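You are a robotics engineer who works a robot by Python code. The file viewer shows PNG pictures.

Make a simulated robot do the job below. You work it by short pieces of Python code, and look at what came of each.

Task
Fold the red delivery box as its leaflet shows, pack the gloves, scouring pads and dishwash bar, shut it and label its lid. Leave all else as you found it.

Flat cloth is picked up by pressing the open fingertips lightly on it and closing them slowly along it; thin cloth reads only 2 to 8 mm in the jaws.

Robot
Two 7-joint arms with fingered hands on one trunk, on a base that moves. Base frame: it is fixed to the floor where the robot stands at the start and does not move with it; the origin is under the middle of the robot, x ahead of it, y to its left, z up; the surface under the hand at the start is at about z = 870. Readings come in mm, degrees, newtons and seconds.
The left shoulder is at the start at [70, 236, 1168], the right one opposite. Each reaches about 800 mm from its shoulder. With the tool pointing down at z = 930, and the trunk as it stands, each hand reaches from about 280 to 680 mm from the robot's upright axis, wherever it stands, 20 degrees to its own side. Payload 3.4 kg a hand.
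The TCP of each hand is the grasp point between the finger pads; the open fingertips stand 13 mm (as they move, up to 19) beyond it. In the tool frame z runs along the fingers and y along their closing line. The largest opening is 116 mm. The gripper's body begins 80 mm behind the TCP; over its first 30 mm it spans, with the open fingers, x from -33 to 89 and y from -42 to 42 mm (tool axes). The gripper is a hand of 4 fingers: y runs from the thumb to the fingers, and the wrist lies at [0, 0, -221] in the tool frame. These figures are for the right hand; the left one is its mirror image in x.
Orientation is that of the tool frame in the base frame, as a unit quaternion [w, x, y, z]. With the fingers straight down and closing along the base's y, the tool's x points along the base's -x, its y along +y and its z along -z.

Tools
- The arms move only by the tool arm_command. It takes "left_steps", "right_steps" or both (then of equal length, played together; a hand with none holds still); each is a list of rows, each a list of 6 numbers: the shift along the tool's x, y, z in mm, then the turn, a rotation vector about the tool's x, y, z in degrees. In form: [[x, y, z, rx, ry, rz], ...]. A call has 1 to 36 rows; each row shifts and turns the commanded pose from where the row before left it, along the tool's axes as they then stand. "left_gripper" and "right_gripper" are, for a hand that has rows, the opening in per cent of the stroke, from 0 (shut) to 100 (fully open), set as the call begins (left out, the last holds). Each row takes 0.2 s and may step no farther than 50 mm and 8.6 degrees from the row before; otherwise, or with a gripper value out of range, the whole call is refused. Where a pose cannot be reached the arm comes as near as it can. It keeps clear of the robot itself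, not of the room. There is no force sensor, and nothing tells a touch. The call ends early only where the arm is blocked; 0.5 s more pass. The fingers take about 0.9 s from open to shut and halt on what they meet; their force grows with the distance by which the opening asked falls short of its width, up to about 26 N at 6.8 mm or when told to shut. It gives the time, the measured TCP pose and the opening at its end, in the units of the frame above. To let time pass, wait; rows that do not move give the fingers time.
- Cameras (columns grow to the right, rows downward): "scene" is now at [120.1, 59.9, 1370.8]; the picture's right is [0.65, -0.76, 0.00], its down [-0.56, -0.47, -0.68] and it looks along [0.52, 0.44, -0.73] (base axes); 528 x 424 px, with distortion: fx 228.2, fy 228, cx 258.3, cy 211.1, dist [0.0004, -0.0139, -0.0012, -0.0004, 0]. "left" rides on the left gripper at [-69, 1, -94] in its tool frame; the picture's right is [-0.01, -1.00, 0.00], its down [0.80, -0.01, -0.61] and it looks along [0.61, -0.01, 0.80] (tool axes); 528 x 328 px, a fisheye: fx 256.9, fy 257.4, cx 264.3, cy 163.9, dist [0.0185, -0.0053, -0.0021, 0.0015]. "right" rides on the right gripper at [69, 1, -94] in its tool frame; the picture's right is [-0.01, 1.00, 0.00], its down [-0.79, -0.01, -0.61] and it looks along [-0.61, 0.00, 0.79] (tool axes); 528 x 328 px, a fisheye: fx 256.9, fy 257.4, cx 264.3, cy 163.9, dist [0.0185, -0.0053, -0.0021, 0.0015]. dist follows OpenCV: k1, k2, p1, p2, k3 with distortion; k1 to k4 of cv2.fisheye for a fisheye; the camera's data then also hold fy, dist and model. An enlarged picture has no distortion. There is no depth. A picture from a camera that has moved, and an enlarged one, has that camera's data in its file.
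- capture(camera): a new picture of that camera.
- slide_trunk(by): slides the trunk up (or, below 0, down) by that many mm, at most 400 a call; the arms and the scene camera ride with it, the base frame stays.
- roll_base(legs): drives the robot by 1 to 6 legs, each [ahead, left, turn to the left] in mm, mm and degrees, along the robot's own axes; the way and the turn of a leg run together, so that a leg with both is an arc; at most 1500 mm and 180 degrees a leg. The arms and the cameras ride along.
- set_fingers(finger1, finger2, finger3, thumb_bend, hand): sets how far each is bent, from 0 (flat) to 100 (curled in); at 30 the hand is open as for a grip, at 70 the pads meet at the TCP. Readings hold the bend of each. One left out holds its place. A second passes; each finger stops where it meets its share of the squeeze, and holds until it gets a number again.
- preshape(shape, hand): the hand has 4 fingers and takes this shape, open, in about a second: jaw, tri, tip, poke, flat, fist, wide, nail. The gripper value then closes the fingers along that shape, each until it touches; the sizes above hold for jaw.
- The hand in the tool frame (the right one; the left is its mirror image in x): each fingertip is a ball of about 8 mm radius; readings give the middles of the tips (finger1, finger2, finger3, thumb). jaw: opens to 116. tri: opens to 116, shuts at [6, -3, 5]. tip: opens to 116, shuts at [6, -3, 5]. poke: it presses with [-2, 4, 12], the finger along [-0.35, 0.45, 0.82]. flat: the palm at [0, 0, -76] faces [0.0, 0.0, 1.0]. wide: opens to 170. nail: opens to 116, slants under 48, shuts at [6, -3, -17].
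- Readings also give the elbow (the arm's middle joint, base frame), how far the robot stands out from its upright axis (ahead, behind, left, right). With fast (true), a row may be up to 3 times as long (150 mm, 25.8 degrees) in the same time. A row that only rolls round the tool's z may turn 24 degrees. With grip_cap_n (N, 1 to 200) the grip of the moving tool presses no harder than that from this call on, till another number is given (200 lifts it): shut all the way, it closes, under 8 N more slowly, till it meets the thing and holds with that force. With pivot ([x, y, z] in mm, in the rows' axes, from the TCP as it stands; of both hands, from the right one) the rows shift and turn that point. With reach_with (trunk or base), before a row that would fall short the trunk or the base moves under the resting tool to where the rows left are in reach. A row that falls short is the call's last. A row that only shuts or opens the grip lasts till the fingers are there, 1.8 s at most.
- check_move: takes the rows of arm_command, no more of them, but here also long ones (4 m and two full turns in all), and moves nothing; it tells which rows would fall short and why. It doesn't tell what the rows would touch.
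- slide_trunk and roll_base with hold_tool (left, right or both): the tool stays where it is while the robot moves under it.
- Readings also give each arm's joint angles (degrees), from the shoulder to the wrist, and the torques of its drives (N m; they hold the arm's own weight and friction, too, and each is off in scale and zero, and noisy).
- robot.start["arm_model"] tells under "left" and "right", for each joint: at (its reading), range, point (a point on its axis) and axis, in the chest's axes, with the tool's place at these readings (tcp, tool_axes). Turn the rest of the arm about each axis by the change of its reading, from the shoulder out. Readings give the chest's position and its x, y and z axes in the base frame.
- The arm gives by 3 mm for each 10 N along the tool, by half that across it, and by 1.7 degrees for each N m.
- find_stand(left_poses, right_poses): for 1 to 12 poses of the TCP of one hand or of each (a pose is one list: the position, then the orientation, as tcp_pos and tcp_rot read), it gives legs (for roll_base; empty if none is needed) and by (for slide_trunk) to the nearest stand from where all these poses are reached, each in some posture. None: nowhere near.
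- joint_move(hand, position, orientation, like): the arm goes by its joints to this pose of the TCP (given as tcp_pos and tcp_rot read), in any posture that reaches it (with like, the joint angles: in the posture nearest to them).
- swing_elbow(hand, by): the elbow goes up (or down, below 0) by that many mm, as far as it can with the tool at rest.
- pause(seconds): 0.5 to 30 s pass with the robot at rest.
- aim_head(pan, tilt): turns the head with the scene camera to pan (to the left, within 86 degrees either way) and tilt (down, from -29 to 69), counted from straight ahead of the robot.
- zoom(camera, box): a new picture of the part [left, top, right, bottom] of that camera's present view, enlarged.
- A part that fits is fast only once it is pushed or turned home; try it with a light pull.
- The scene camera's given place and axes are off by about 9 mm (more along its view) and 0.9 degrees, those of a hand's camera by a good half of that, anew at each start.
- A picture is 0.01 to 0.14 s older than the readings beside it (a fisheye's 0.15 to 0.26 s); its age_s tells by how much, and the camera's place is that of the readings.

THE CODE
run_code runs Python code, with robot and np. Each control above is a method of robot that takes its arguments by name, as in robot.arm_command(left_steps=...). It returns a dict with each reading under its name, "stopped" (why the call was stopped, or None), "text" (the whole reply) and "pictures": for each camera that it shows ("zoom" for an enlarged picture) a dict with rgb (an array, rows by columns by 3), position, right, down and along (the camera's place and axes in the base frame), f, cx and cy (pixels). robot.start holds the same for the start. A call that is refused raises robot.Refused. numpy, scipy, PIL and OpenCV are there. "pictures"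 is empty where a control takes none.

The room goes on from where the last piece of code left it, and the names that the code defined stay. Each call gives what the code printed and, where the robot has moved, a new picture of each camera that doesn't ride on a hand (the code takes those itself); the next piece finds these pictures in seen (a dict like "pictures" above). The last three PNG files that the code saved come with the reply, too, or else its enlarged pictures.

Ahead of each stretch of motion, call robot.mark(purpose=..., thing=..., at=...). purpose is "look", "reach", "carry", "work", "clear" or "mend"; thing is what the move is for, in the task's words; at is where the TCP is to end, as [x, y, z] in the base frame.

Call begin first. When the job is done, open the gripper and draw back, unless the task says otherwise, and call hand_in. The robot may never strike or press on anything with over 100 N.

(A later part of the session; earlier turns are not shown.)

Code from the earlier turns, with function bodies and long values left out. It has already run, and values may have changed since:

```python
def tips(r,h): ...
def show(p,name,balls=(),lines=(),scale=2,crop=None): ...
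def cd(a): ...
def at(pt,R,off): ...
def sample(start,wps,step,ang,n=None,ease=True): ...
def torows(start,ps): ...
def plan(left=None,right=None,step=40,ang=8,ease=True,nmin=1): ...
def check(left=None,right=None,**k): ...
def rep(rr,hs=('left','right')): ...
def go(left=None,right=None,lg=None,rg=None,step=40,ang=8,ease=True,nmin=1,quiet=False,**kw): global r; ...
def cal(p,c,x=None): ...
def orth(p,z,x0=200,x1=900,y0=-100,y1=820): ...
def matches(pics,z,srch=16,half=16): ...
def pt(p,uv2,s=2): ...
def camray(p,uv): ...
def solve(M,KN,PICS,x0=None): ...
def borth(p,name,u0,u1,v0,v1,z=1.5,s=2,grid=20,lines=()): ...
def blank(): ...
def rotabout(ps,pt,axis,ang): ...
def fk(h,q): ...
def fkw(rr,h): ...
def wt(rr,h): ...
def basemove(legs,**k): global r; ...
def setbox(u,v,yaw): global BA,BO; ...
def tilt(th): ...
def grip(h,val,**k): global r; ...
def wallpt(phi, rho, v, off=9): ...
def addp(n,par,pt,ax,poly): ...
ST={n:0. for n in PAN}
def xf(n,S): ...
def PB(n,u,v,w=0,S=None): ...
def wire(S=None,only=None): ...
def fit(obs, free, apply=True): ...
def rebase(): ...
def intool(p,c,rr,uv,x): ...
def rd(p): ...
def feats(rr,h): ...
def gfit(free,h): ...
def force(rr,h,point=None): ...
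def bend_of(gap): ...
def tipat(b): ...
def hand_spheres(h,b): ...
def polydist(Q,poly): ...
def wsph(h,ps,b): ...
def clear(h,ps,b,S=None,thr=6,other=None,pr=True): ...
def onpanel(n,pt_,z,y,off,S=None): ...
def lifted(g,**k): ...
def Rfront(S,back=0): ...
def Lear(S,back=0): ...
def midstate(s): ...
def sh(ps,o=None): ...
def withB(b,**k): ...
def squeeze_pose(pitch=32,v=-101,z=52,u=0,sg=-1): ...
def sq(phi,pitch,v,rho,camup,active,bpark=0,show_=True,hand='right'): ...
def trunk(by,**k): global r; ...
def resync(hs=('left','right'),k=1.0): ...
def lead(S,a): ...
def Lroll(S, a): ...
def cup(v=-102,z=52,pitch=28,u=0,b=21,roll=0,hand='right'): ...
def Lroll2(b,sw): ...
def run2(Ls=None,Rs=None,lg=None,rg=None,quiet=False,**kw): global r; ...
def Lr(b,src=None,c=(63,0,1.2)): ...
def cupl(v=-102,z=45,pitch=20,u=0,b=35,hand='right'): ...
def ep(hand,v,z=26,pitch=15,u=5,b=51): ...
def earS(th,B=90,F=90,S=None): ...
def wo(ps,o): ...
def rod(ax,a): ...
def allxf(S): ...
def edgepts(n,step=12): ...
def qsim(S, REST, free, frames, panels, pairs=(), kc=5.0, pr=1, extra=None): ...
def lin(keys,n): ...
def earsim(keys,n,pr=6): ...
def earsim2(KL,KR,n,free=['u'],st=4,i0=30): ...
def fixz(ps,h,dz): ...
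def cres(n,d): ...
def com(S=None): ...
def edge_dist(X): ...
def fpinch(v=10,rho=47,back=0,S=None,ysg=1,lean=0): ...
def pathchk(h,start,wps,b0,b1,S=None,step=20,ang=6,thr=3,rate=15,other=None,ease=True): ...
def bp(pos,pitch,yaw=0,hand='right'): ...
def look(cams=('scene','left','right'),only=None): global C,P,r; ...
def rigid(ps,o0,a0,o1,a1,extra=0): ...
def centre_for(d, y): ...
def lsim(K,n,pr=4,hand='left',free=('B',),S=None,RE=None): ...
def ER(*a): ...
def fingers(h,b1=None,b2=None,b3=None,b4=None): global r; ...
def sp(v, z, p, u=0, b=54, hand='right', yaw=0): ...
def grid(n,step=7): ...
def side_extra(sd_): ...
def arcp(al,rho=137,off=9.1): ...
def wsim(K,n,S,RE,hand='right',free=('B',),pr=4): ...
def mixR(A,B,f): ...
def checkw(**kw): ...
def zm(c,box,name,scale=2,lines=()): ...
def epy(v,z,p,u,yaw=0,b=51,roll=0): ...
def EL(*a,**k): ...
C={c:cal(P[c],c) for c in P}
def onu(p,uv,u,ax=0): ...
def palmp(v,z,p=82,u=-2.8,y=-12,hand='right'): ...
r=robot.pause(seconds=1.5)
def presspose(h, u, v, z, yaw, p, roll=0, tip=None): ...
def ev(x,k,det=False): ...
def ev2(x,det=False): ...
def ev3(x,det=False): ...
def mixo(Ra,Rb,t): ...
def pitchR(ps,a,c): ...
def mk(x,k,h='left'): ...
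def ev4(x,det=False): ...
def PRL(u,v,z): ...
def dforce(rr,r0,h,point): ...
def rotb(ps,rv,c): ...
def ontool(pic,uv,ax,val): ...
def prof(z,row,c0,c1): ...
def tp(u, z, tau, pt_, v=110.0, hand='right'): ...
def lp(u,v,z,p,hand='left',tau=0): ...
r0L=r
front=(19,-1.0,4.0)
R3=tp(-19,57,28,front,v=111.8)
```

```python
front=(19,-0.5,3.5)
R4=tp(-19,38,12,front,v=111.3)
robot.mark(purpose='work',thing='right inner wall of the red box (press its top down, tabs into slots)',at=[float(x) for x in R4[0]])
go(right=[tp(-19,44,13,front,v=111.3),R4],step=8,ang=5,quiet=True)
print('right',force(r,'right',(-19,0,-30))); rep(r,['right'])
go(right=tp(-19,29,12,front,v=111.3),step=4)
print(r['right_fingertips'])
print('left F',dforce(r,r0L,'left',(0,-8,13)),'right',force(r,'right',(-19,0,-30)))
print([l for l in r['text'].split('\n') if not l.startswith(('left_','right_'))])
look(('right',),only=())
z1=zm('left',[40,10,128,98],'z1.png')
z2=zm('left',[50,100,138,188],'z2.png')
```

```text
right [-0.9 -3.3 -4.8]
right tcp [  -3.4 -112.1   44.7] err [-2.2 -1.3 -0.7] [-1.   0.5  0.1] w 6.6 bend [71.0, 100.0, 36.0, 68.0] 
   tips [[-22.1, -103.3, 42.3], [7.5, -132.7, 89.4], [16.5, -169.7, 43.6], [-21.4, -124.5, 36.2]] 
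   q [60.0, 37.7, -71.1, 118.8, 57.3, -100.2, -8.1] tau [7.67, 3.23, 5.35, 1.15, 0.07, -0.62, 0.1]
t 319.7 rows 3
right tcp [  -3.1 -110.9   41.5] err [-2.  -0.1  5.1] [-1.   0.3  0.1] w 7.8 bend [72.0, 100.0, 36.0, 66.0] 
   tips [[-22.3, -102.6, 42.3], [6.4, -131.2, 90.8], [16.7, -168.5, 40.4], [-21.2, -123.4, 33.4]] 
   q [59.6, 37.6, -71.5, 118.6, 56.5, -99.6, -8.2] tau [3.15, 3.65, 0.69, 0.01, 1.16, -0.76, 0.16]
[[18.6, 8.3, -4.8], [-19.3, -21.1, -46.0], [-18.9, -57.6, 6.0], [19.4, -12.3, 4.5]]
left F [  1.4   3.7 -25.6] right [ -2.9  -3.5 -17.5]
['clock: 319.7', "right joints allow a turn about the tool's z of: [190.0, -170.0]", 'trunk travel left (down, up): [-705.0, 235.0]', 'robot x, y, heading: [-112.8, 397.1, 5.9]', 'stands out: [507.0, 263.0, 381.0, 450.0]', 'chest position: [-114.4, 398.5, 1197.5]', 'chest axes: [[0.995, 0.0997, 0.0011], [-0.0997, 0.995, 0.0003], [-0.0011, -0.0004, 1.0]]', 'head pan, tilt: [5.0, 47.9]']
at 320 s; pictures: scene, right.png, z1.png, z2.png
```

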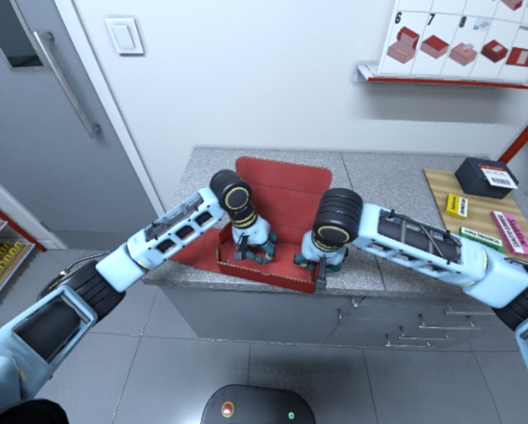

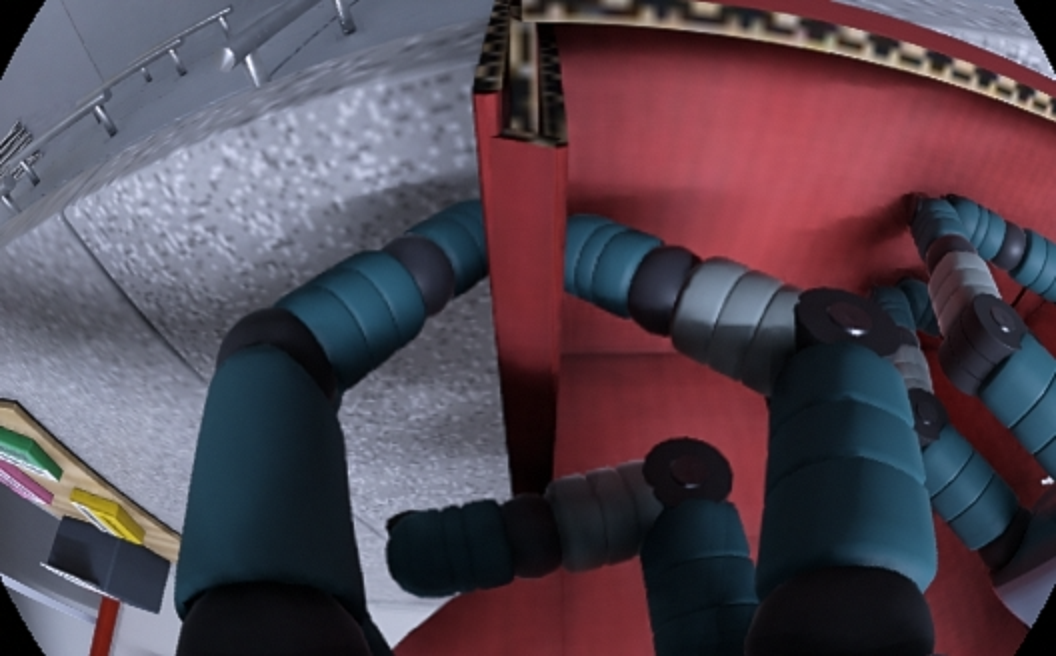

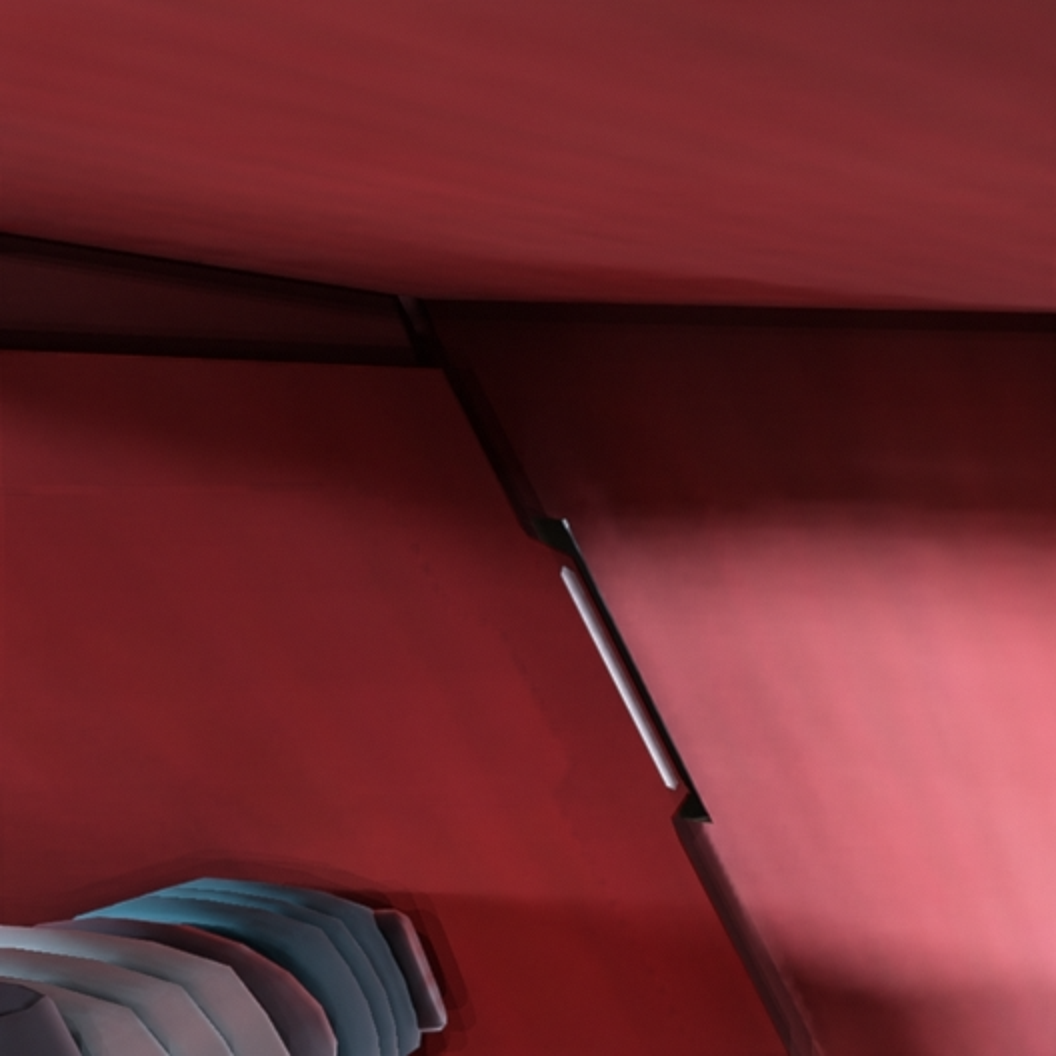

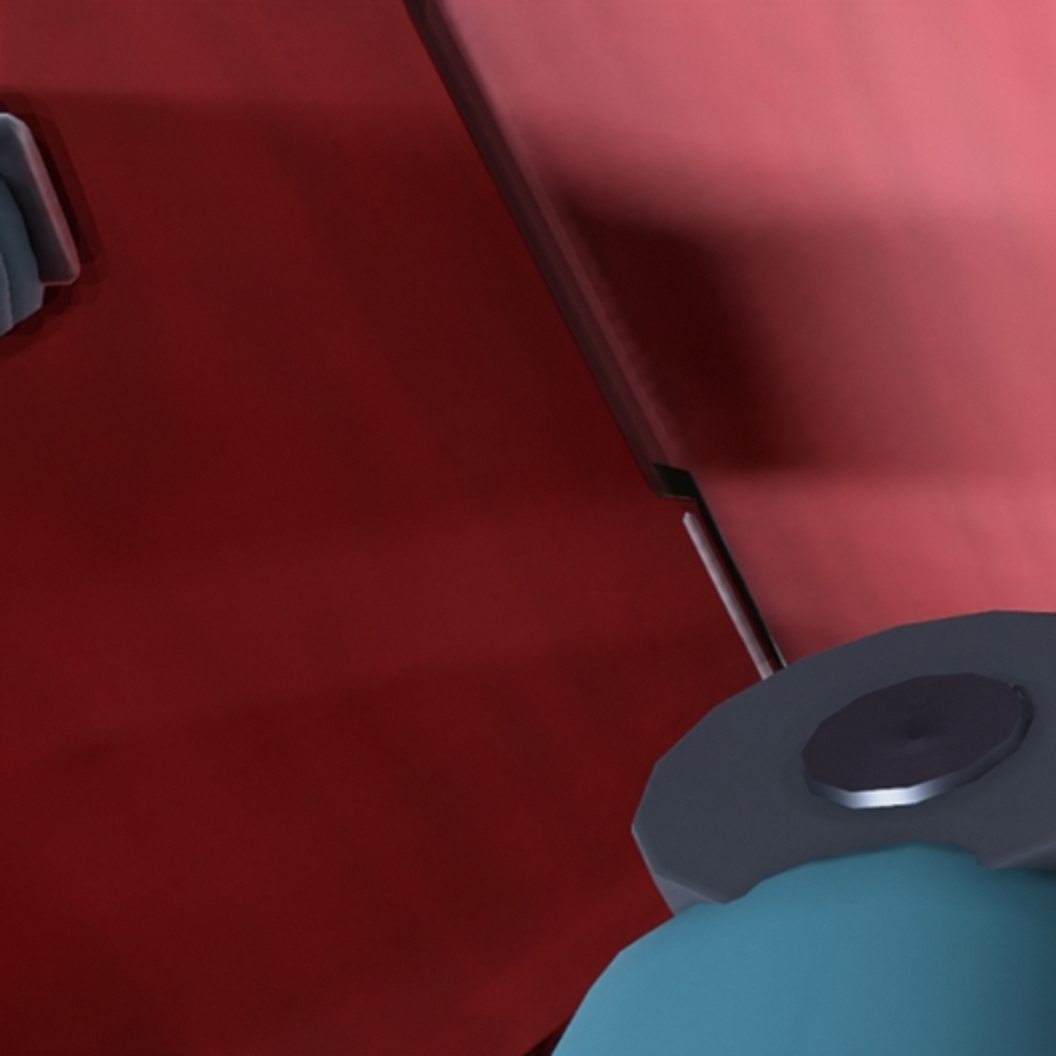

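```python
go(right=tp(-19,22,12,front,v=111.3),step=4)
print(r['right_fingertips'])
print('left F',dforce(r,r0L,'left',(0,-8,13)),'right',force(r,'right',(-19,0,-30)))
print([l for l in r['text'].split('\n') if not l.startswith(('left_','right_'))])
look(('right',),only=())
z1=zm('left',[40,10,128,98],'z1.png')
z3=zm('right',[220,10,308,98],'z3.png')
```

```text
t 320.5 rows 2
right tcp [  -2.1 -111.3   40.4] err [-1.  -0.5 11. ] [-1.3 -0.2  0.2] w 8.4 bend [72.0, 100.0, 36.0, 68.0] 
   tips [[-22.1, -103.4, 41.9], [5.7, -131.7, 91.7], [17.8, -168.8, 39.8], [-18.9, -123.8, 31.3]] 
   q [59.4, 37.5, -71.8, 118.4, 55.9, -99.4, -8.4] tau [-1.95, 5.33, -3.62, -1.49, 2.04, -1.22, 0.22]
[[19.1, 7.9, -5.9], [-18.3, -21.6, -48.0], [-18.9, -57.6, 6.0], [18.4, -12.3, 5.6]]
left F [  0.3   4.2 -26.2] right [ -4.1  -5.5 -30.1]
['clock: 320.5', "right joints allow a turn about the tool's z of: [200.0, -170.0]", 'trunk travel left (down, up): [-705.0, 235.0]', 'robot x, y, heading: [-112.9, 397.1, 5.9]', 'stands out: [506.0, 263.0, 382.0, 448.0]', 'chest position: [-114.8, 398.2, 1198.4]', 'chest axes: [[0.995, 0.0997, 0.0017], [-0.0997, 0.995, -0.0002], [-0.0017, 0.0001, 1.0]]', 'head pan, tilt: [5.0, 47.9]']
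at 321 s; pictures: scene, right.png, z1.png, z3.png
```

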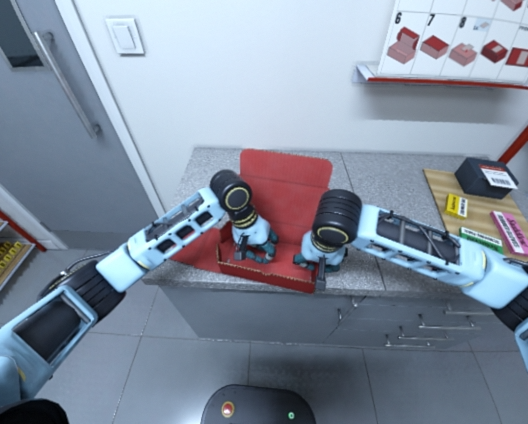

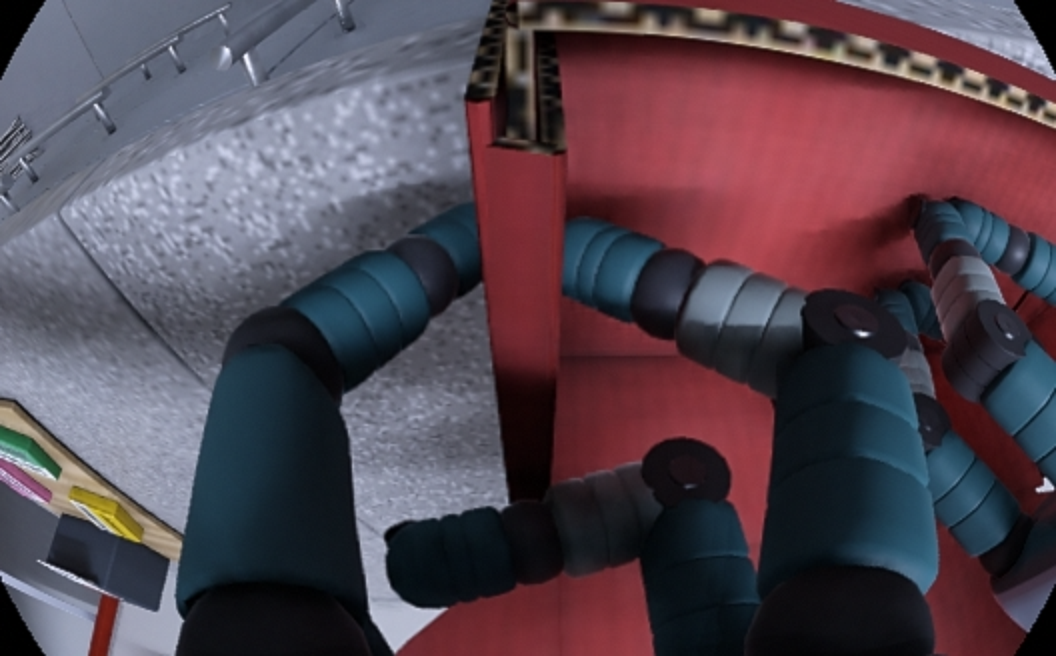

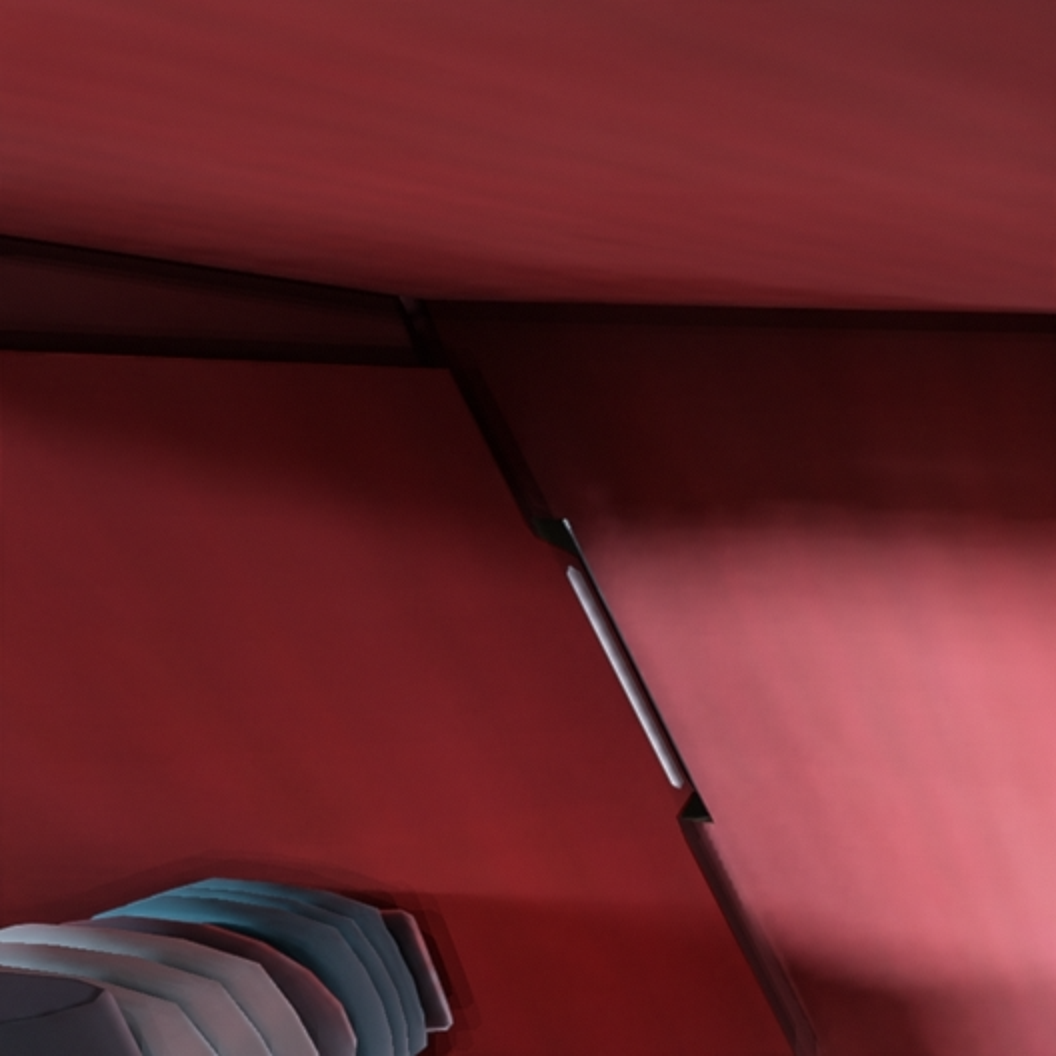

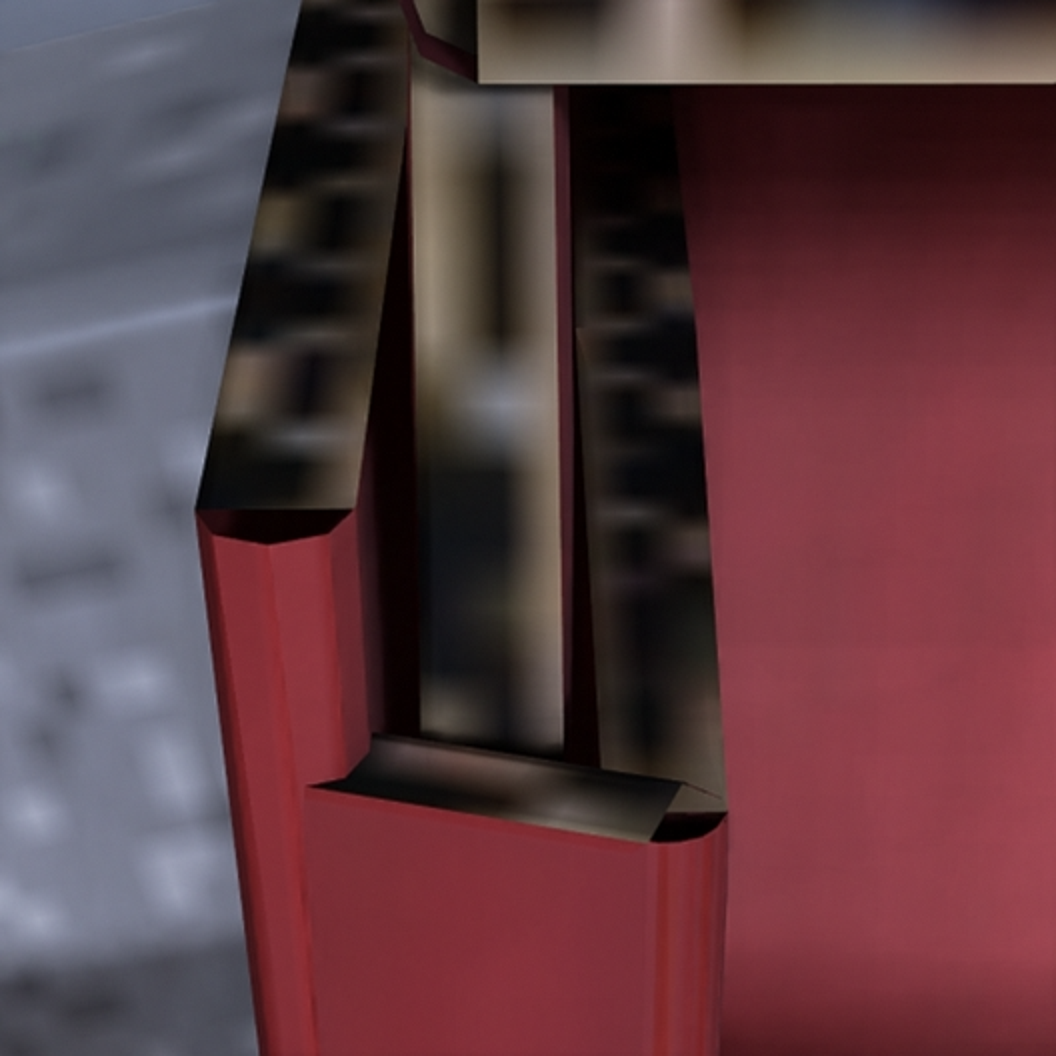

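```python
a,b=onu(z3,(310,788),-60,0),onu(z3,(650,840),-60,0); print(a,b,np.degrees(np.arctan2(b[2]-a[2],b[1]-a[1])))
go(right=tp(-19,16,12,front,v=111.3),step=3)
print(r['right_fingertips'])
print('left F',dforce(r,r0L,'left',(0,-8,13)),'right',force(r,'right',(-19,0,-30)))
print([l for l in r['text'].split('\n') if not l.startswith(('left_','right_'))])
look(('right',),only=())
z1=zm('left',[40,10,128,98],'z1.png')
z3=zm('right',[220,10,308,98],'z3.png')
```

```text
[ -60.         -115.84927039   70.89430065] [ -60.         -109.22694105   72.87267562] 16.63315073157104
t 321.5 rows 2
right tcp [  -2.6 -109.6   38.5] err [-1.5  1.2 15.1] [-1.7 -0.3  0.5] w 9.7 bend [73.0, 100.0, 36.0, 67.0] 
   tips [[-23.2, -103.1, 40.6], [6.1, -130.0, 92.3], [17.6, -167.1, 38.3], [-20.0, -124.1, 29.5]] 
   q [60.5, 37.5, -73.2, 118.2, 56.0, -98.8, -8.0] tau [-6.86, 6.06, -7.66, -2.56, 3.13, -1.36, 0.38]
[[19.6, 6.6, -6.6], [-19.7, -22.0, -50.1], [-18.9, -57.6, 6.0], [19.1, -14.1, 5.5]]
left F [ -0.9   4.8 -24.7] right [ -5.9  -6.2 -41.9]
['clock: 321.5', "right joints allow a turn about the tool's z of: [200.0, -170.0]", 'trunk travel left (down, up): [-705.0, 235.0]', 'robot x, y, heading: [-112.8, 397.1, 5.9]', 'stands out: [506.0, 263.0, 382.0, 447.0]', 'chest position: [-115.3, 398.6, 1198.2]', 'chest axes: [[0.995, 0.0997, 0.0021], [-0.0997, 0.995, -0.0007], [-0.0022, 0.0004, 1.0]]', 'head pan, tilt: [5.0, 47.9]']
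at 322 s; pictures: scene, right.png, z1.png, z3.png
```

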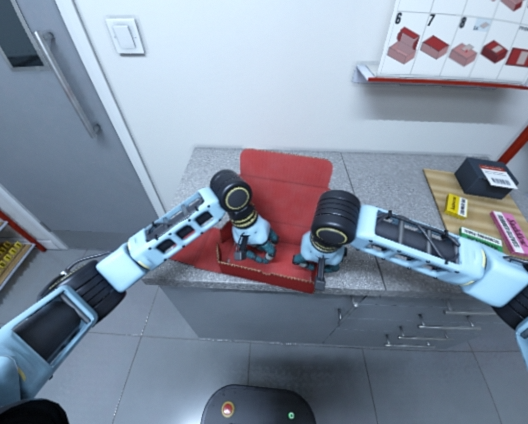

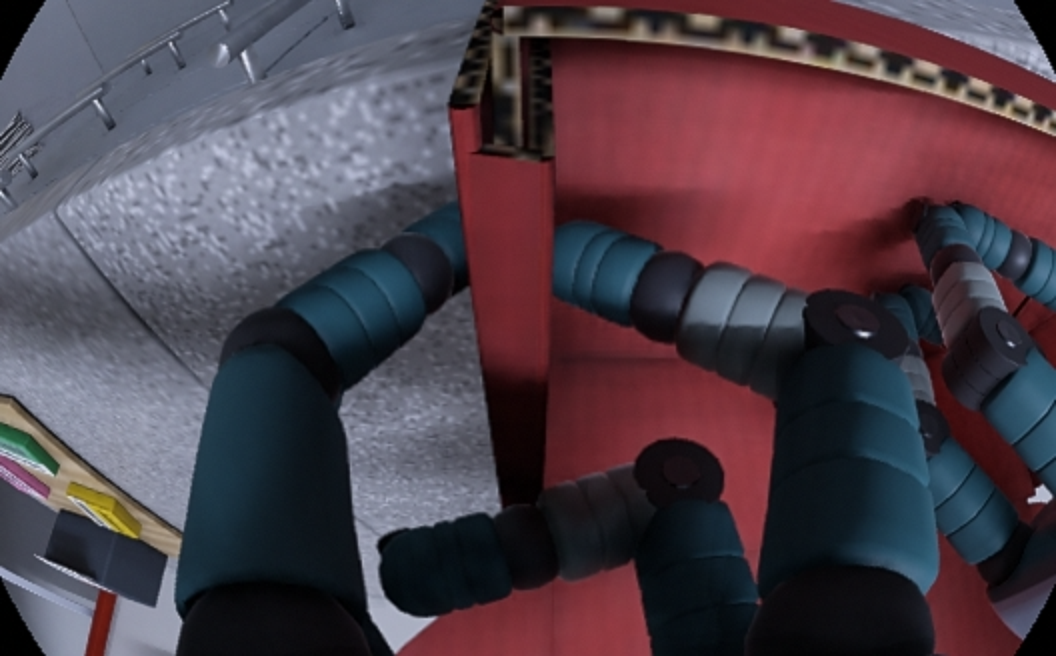

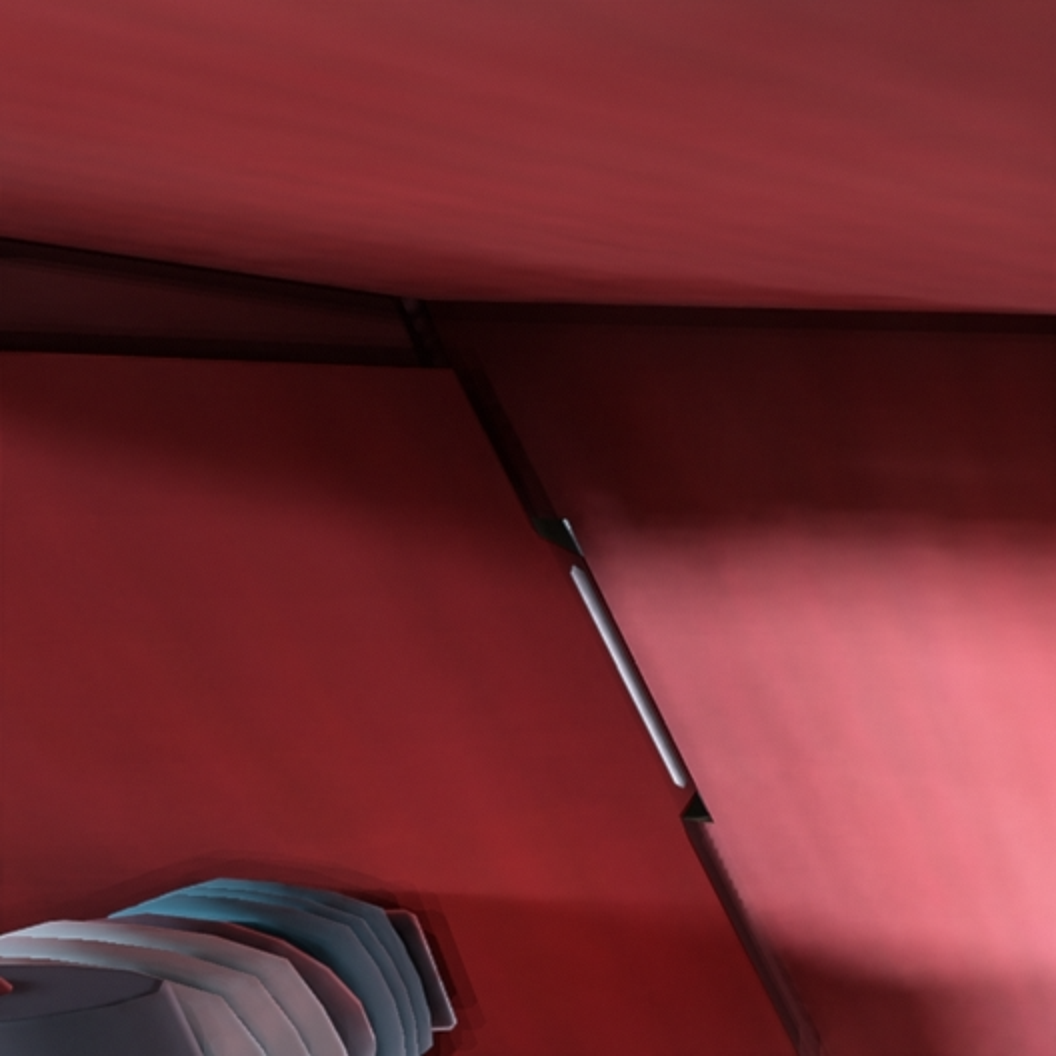

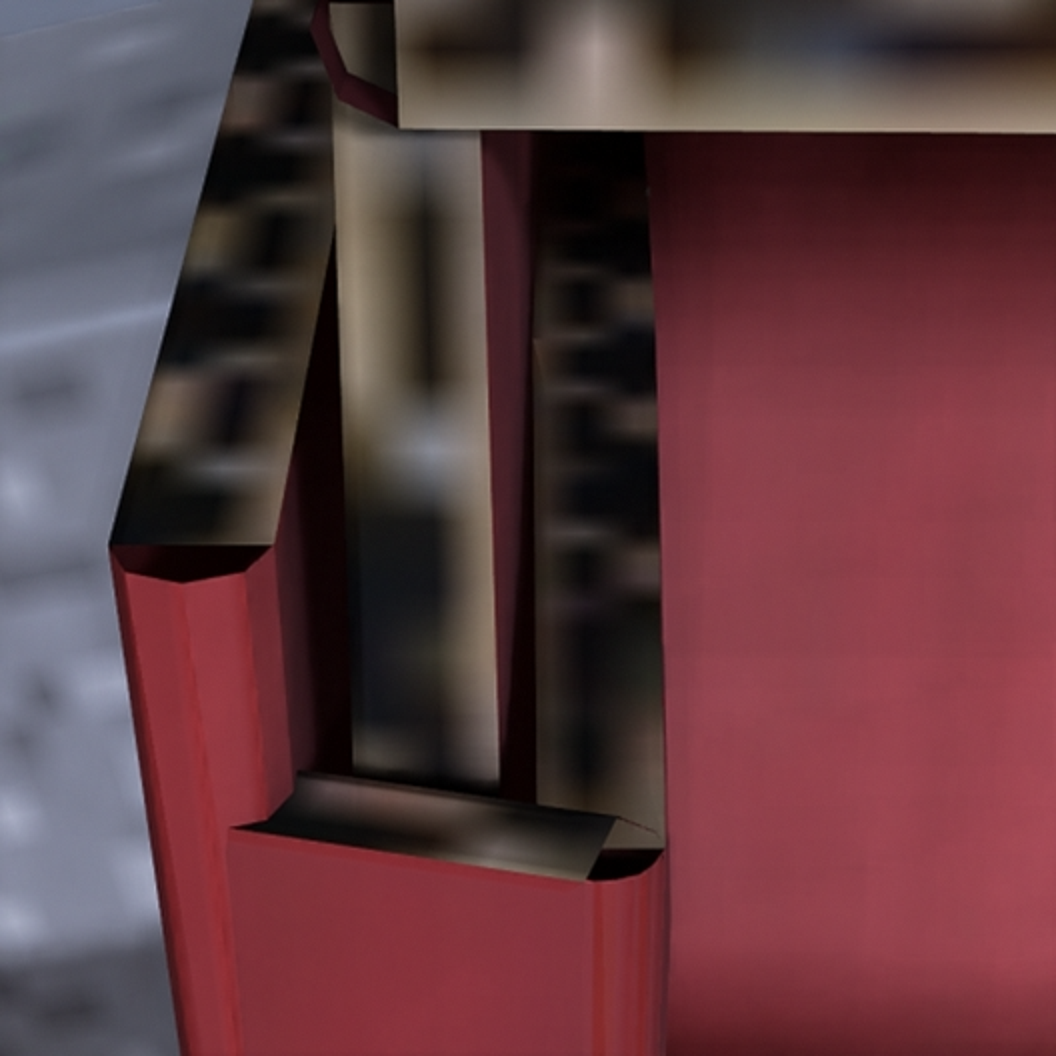

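```python
fingers('right',64,None,None,None)
z0=zm('left',[40,10,128,98],'z0.png')
go(right=tp(-19,42,12,front,v=111.3),step=7)
print('left F',dforce(r,r0L,'left',(0,-8,13)),'right',force(r,'right',(-19,0,-30)))
print([l for l in r['text'].split('\n') if not l.startswith(('left_','right_'))])
look(('right',),only=())
z1=zm('left',[40,10,128,98],'z1.png')
```

```text
t 322.5 None
right tcp [  -1.5 -111.2   40.5] err [-0.4 -0.4 17.1] [-1.9 -0.8  0.7] w 15.7 bend [64.0, 100.0, 36.0, 69.0] 
   tips [[-20.5, -92.2, 37.2], [6.3, -131.0, 92.7], [18.9, -168.6, 40.8], [-17.6, -122.7, 32.2]] 
   q [60.7, 37.6, -73.4, 118.4, 55.7, -99.0, -8.2] tau [-7.95, 4.46, -7.32, -2.67, 3.34, -0.06, 0.57]
t 325.0 rows 5
right tcp [  -2.7 -112.6   48. ] err [-1.6 -1.8 -1.4] [-1.2  0.5  0.1] w 13.1 bend [64.0, 100.0, 35.0, 69.0] 
   tips [[-20.9, -96.0, 39.3], [7.8, -133.2, 92.9], [17.9, -171.9, 48.3], [-20.1, -123.9, 38.9]] 
   q [61.1, 37.9, -71.9, 118.7, 58.0, -99.8, -8.0] tau [10.5, 0.39, 7.1, 1.42, -0.12, 0.48, 0.13]
left F [  2.9   1.6 -26.8] right [ 0.4  2.1 -1.2]
['clock: 325.0', "right joints allow a turn about the tool's z of: [190.0, -170.0]", 'trunk travel left (down, up): [-705.0, 235.0]', 'robot x, y, heading: [-112.9, 397.1, 5.9]', 'stands out: [507.0, 263.0, 381.0, 452.0]', 'chest position: [-113.7, 398.2, 1196.6]', 'chest axes: [[0.995, 0.0996, 0.0007], [-0.0996, 0.995, 0.0014], [-0.0006, -0.0014, 1.0]]', 'head pan, tilt: [5.0, 47.9]']
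at 325 s; pictures: scene, z0.png, right.png, z1.png
```

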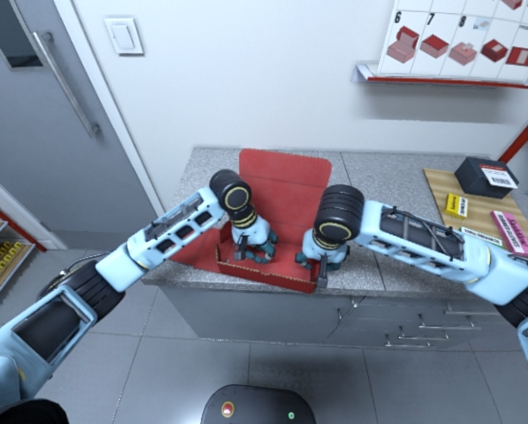

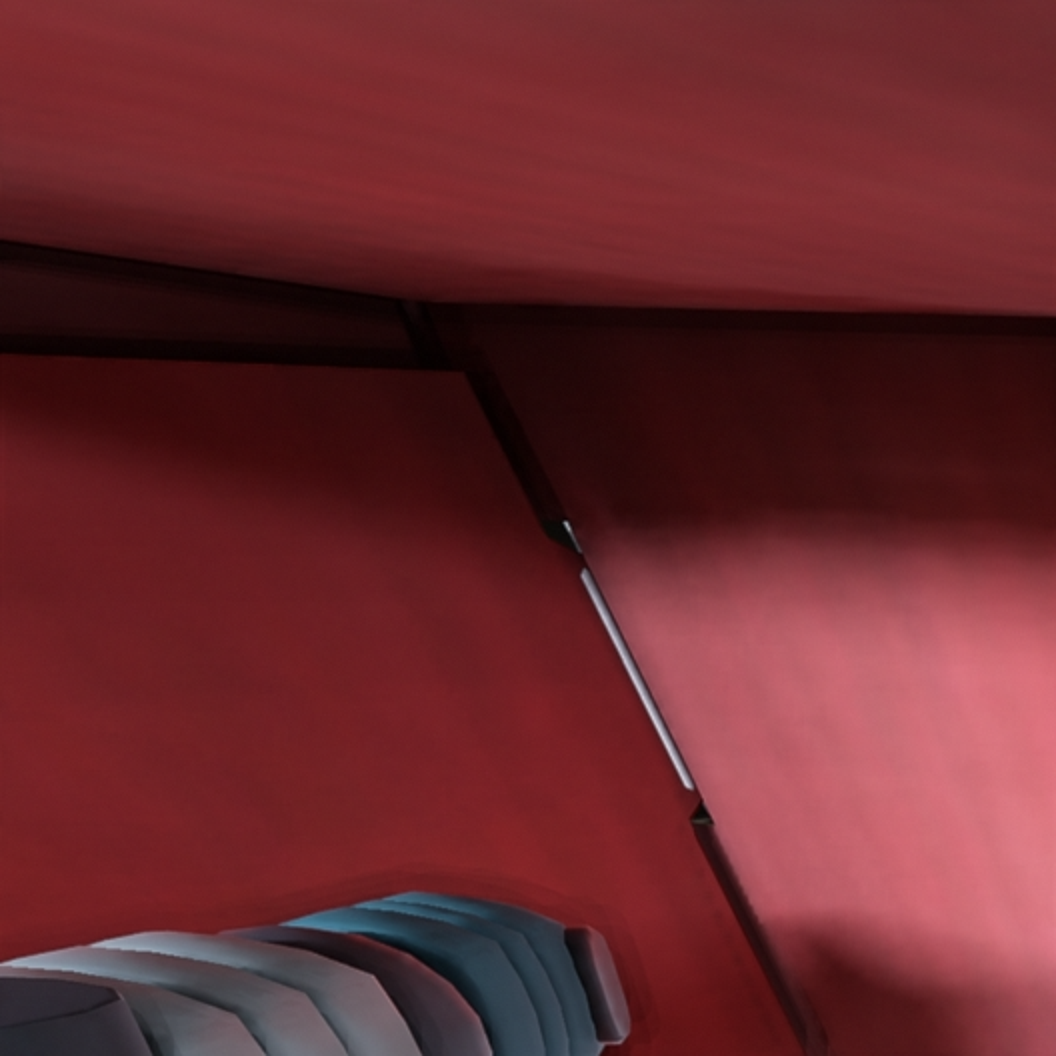

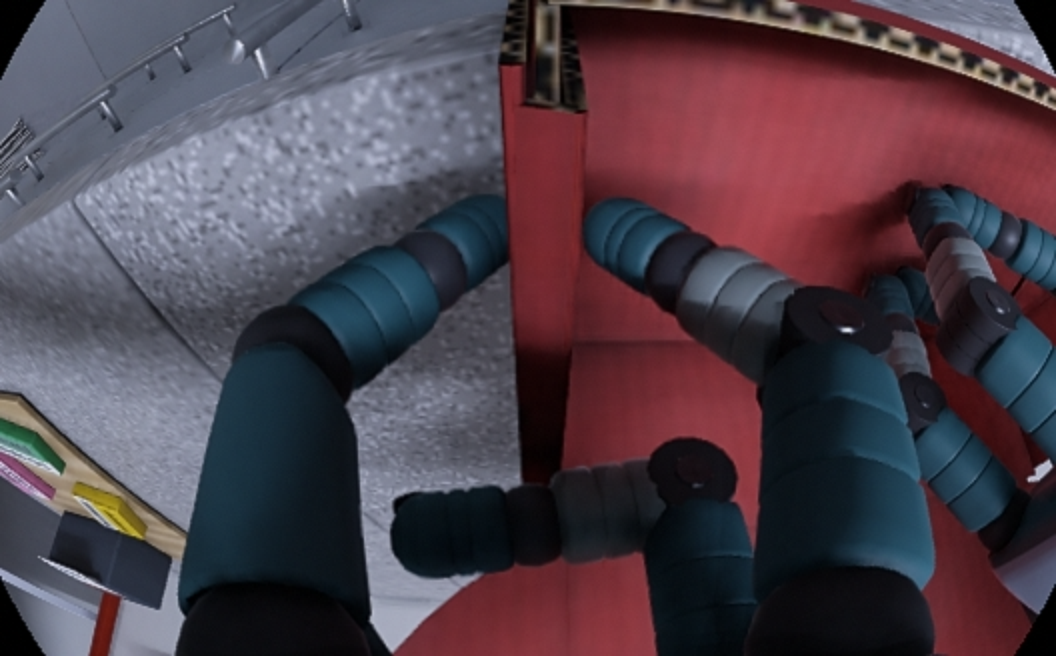

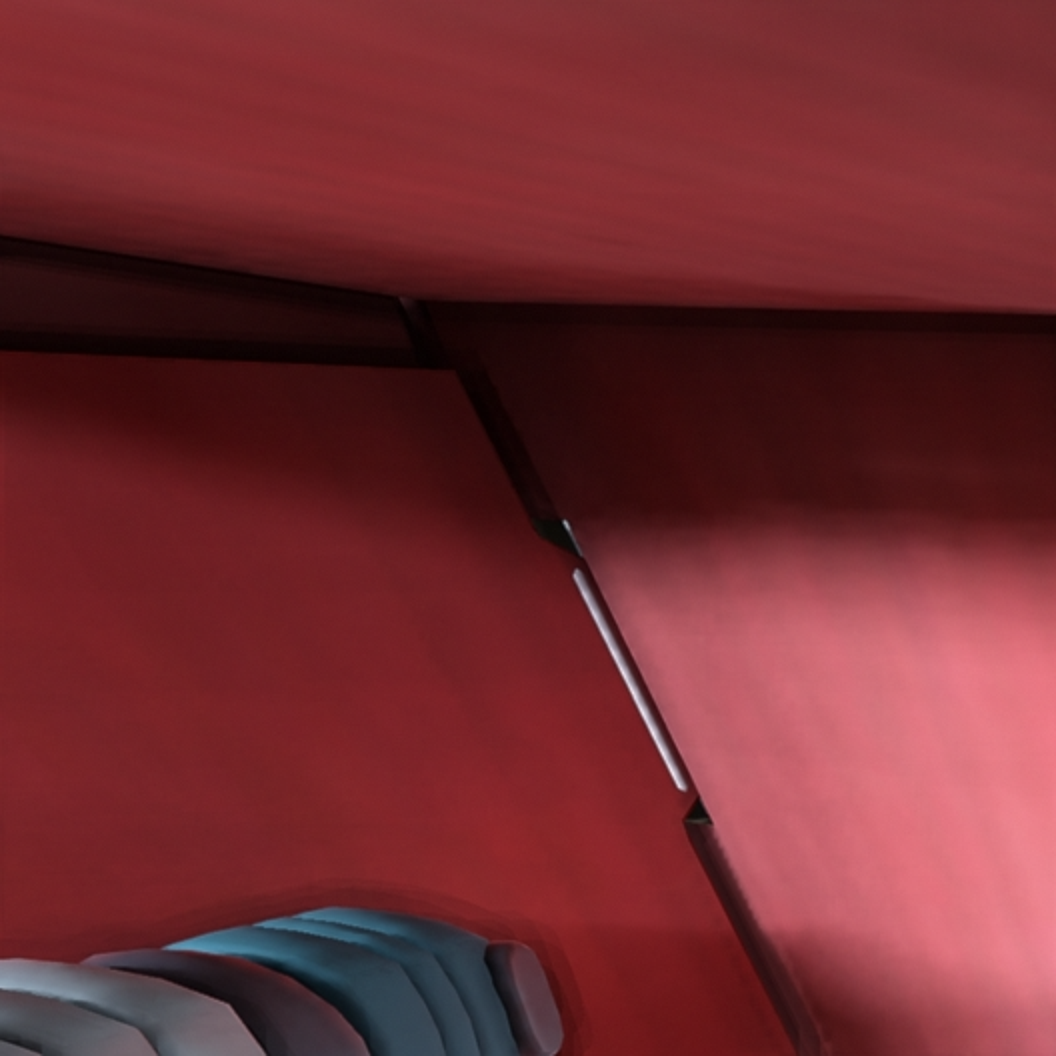

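```python
z3=zm('right',[228,0,316,88],'z3.png')
zs=zm('scene',[205,135,365,295],'zs.png')
z2=zm('left',[50,100,138,188],'z2.png')
```

```text
at 325 s; pictures: z3.png, zs.png, z2.png
```

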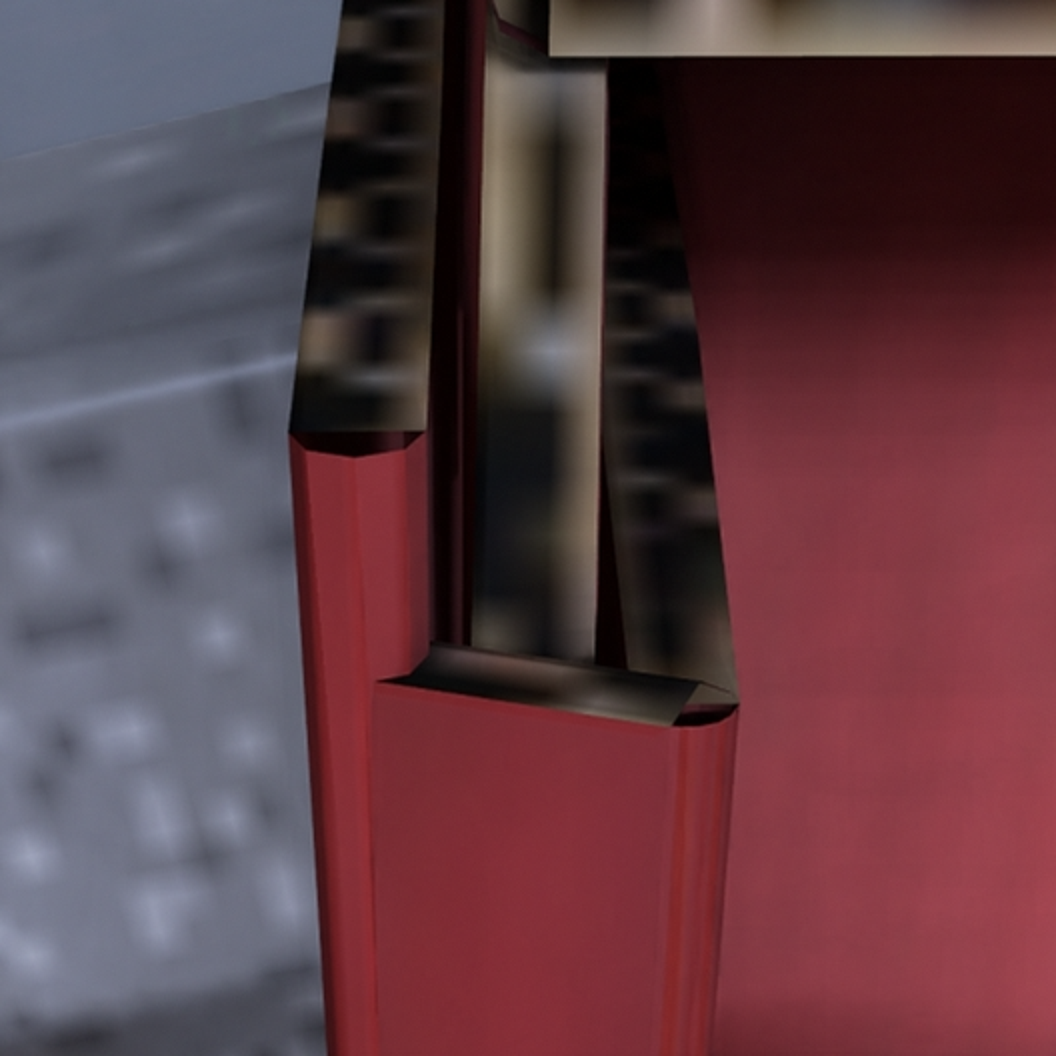

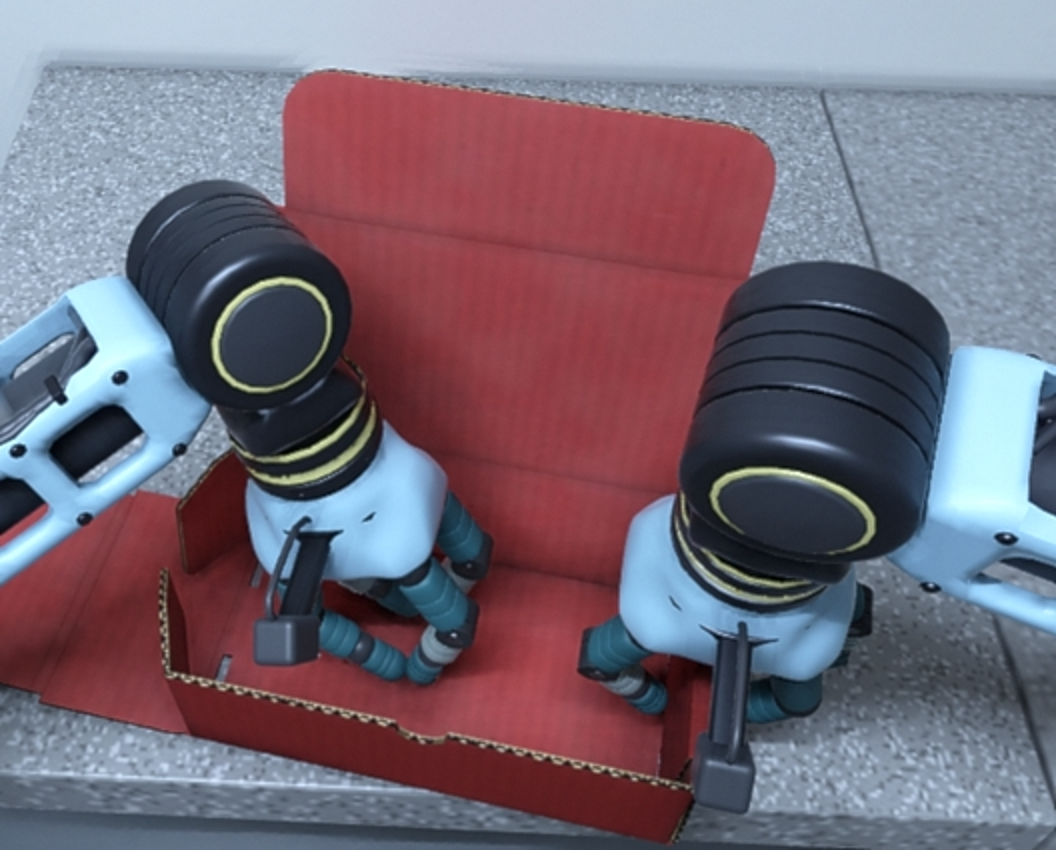

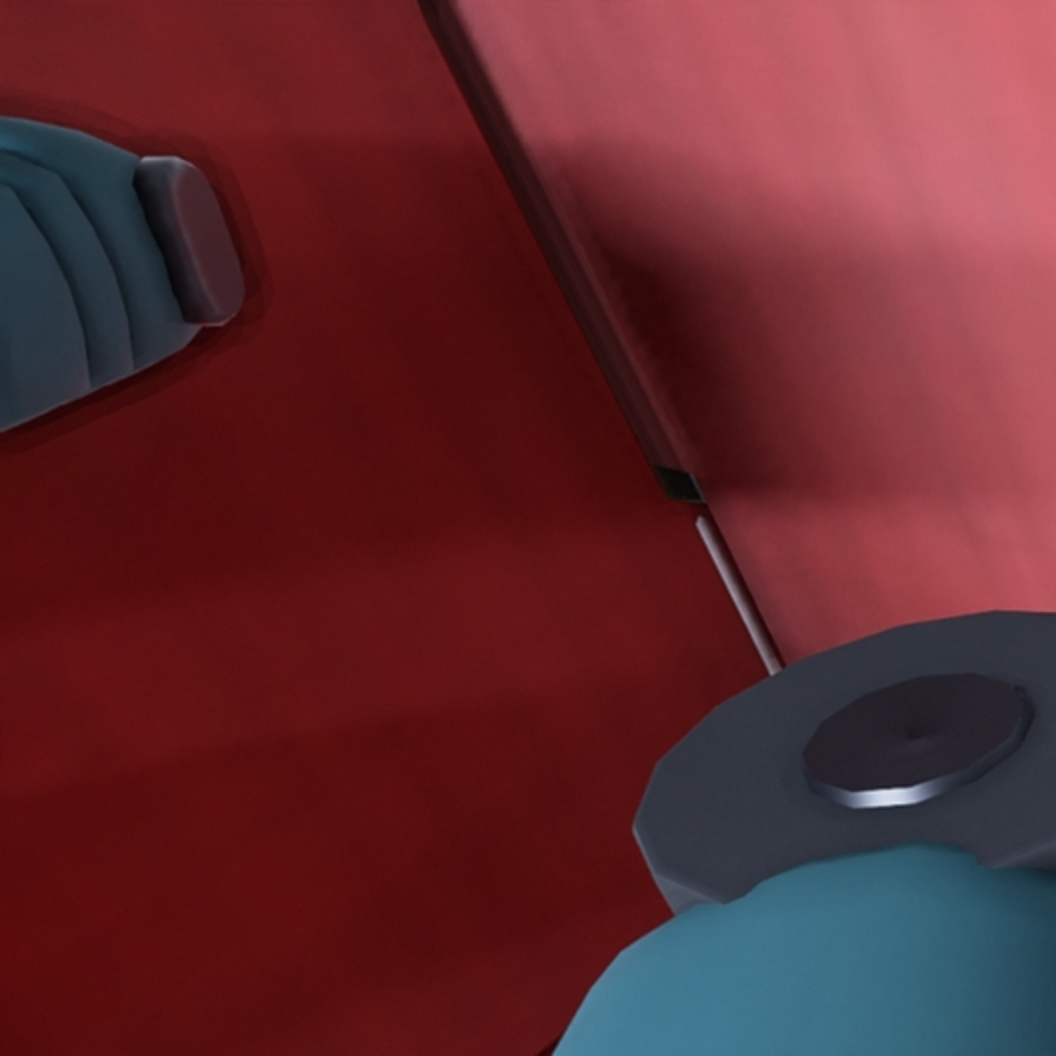

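```python
a,b=onu(z3,(378,680),-60,0),onu(z3,(673,727),-60,0); print(a,b,np.degrees(np.arctan2(b[2]-a[2],b[1]-a[1])))
print(onu(z3,(357,432),-64,0))
obs=[(zs,(186,732),2,'base',-63,113),(zs,(670,841),2,'base',-63,-113),(zs,(42,703),2,'oL',-64,185.5),(zs,(136,492),2,'oL',64,185.5),
     (zs,(165,674),2,'F',-135,110),(zs,(397,722),2,'F',-135,11),(zs,(447,737),2,'F',-135,-11),(zs,(690,785),2,'F',-135,-110),
     (zs,(286,206),2,'tuck',259,96.5),(zs,(752,275),2,'tuck',259,-96.5),(zs,(330,70),2,'tuck',324.5,77),(zs,(730,124),2,'tuck',324.5,-77)]
fit(obs,['u','v','yaw','F','B','oL'],apply=False)
fit(obs,['u','v','yaw','F','B','oL','lid'],apply=False)
S2=dict(ST); S2.update(F=88,B=91)
show(zs,'zs.png',lines=wire(S2,only=['base','F','B','lid','tuck','oL']))
```

```text
[ -60.         -114.68146379   70.39823289] [ -60.         -108.08010576   72.82649107] 20.195652785204427
[ -64.         -115.1381694    66.82464423]
{'u': -3.1, 'v': -1.6, 'yaw': 0.4, 'F': 83.7, 'B': 81.1, 'oL': 0.4} res [0.2 0.6 0.8 0.6 0.2 1.  1.1 1.7 0.8 3.5 1.  0.2]
{'u': -3.1, 'v': -1.6, 'yaw': 0.4, 'F': 83.7, 'B': 79.2, 'oL': 0.4, 'lid': 2.8} res [0.2 0.6 0.8 0.6 0.2 1.  1.1 1.6 0.8 3.5 0.9 0.1]
at 325 s; pictures: zs.png
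```

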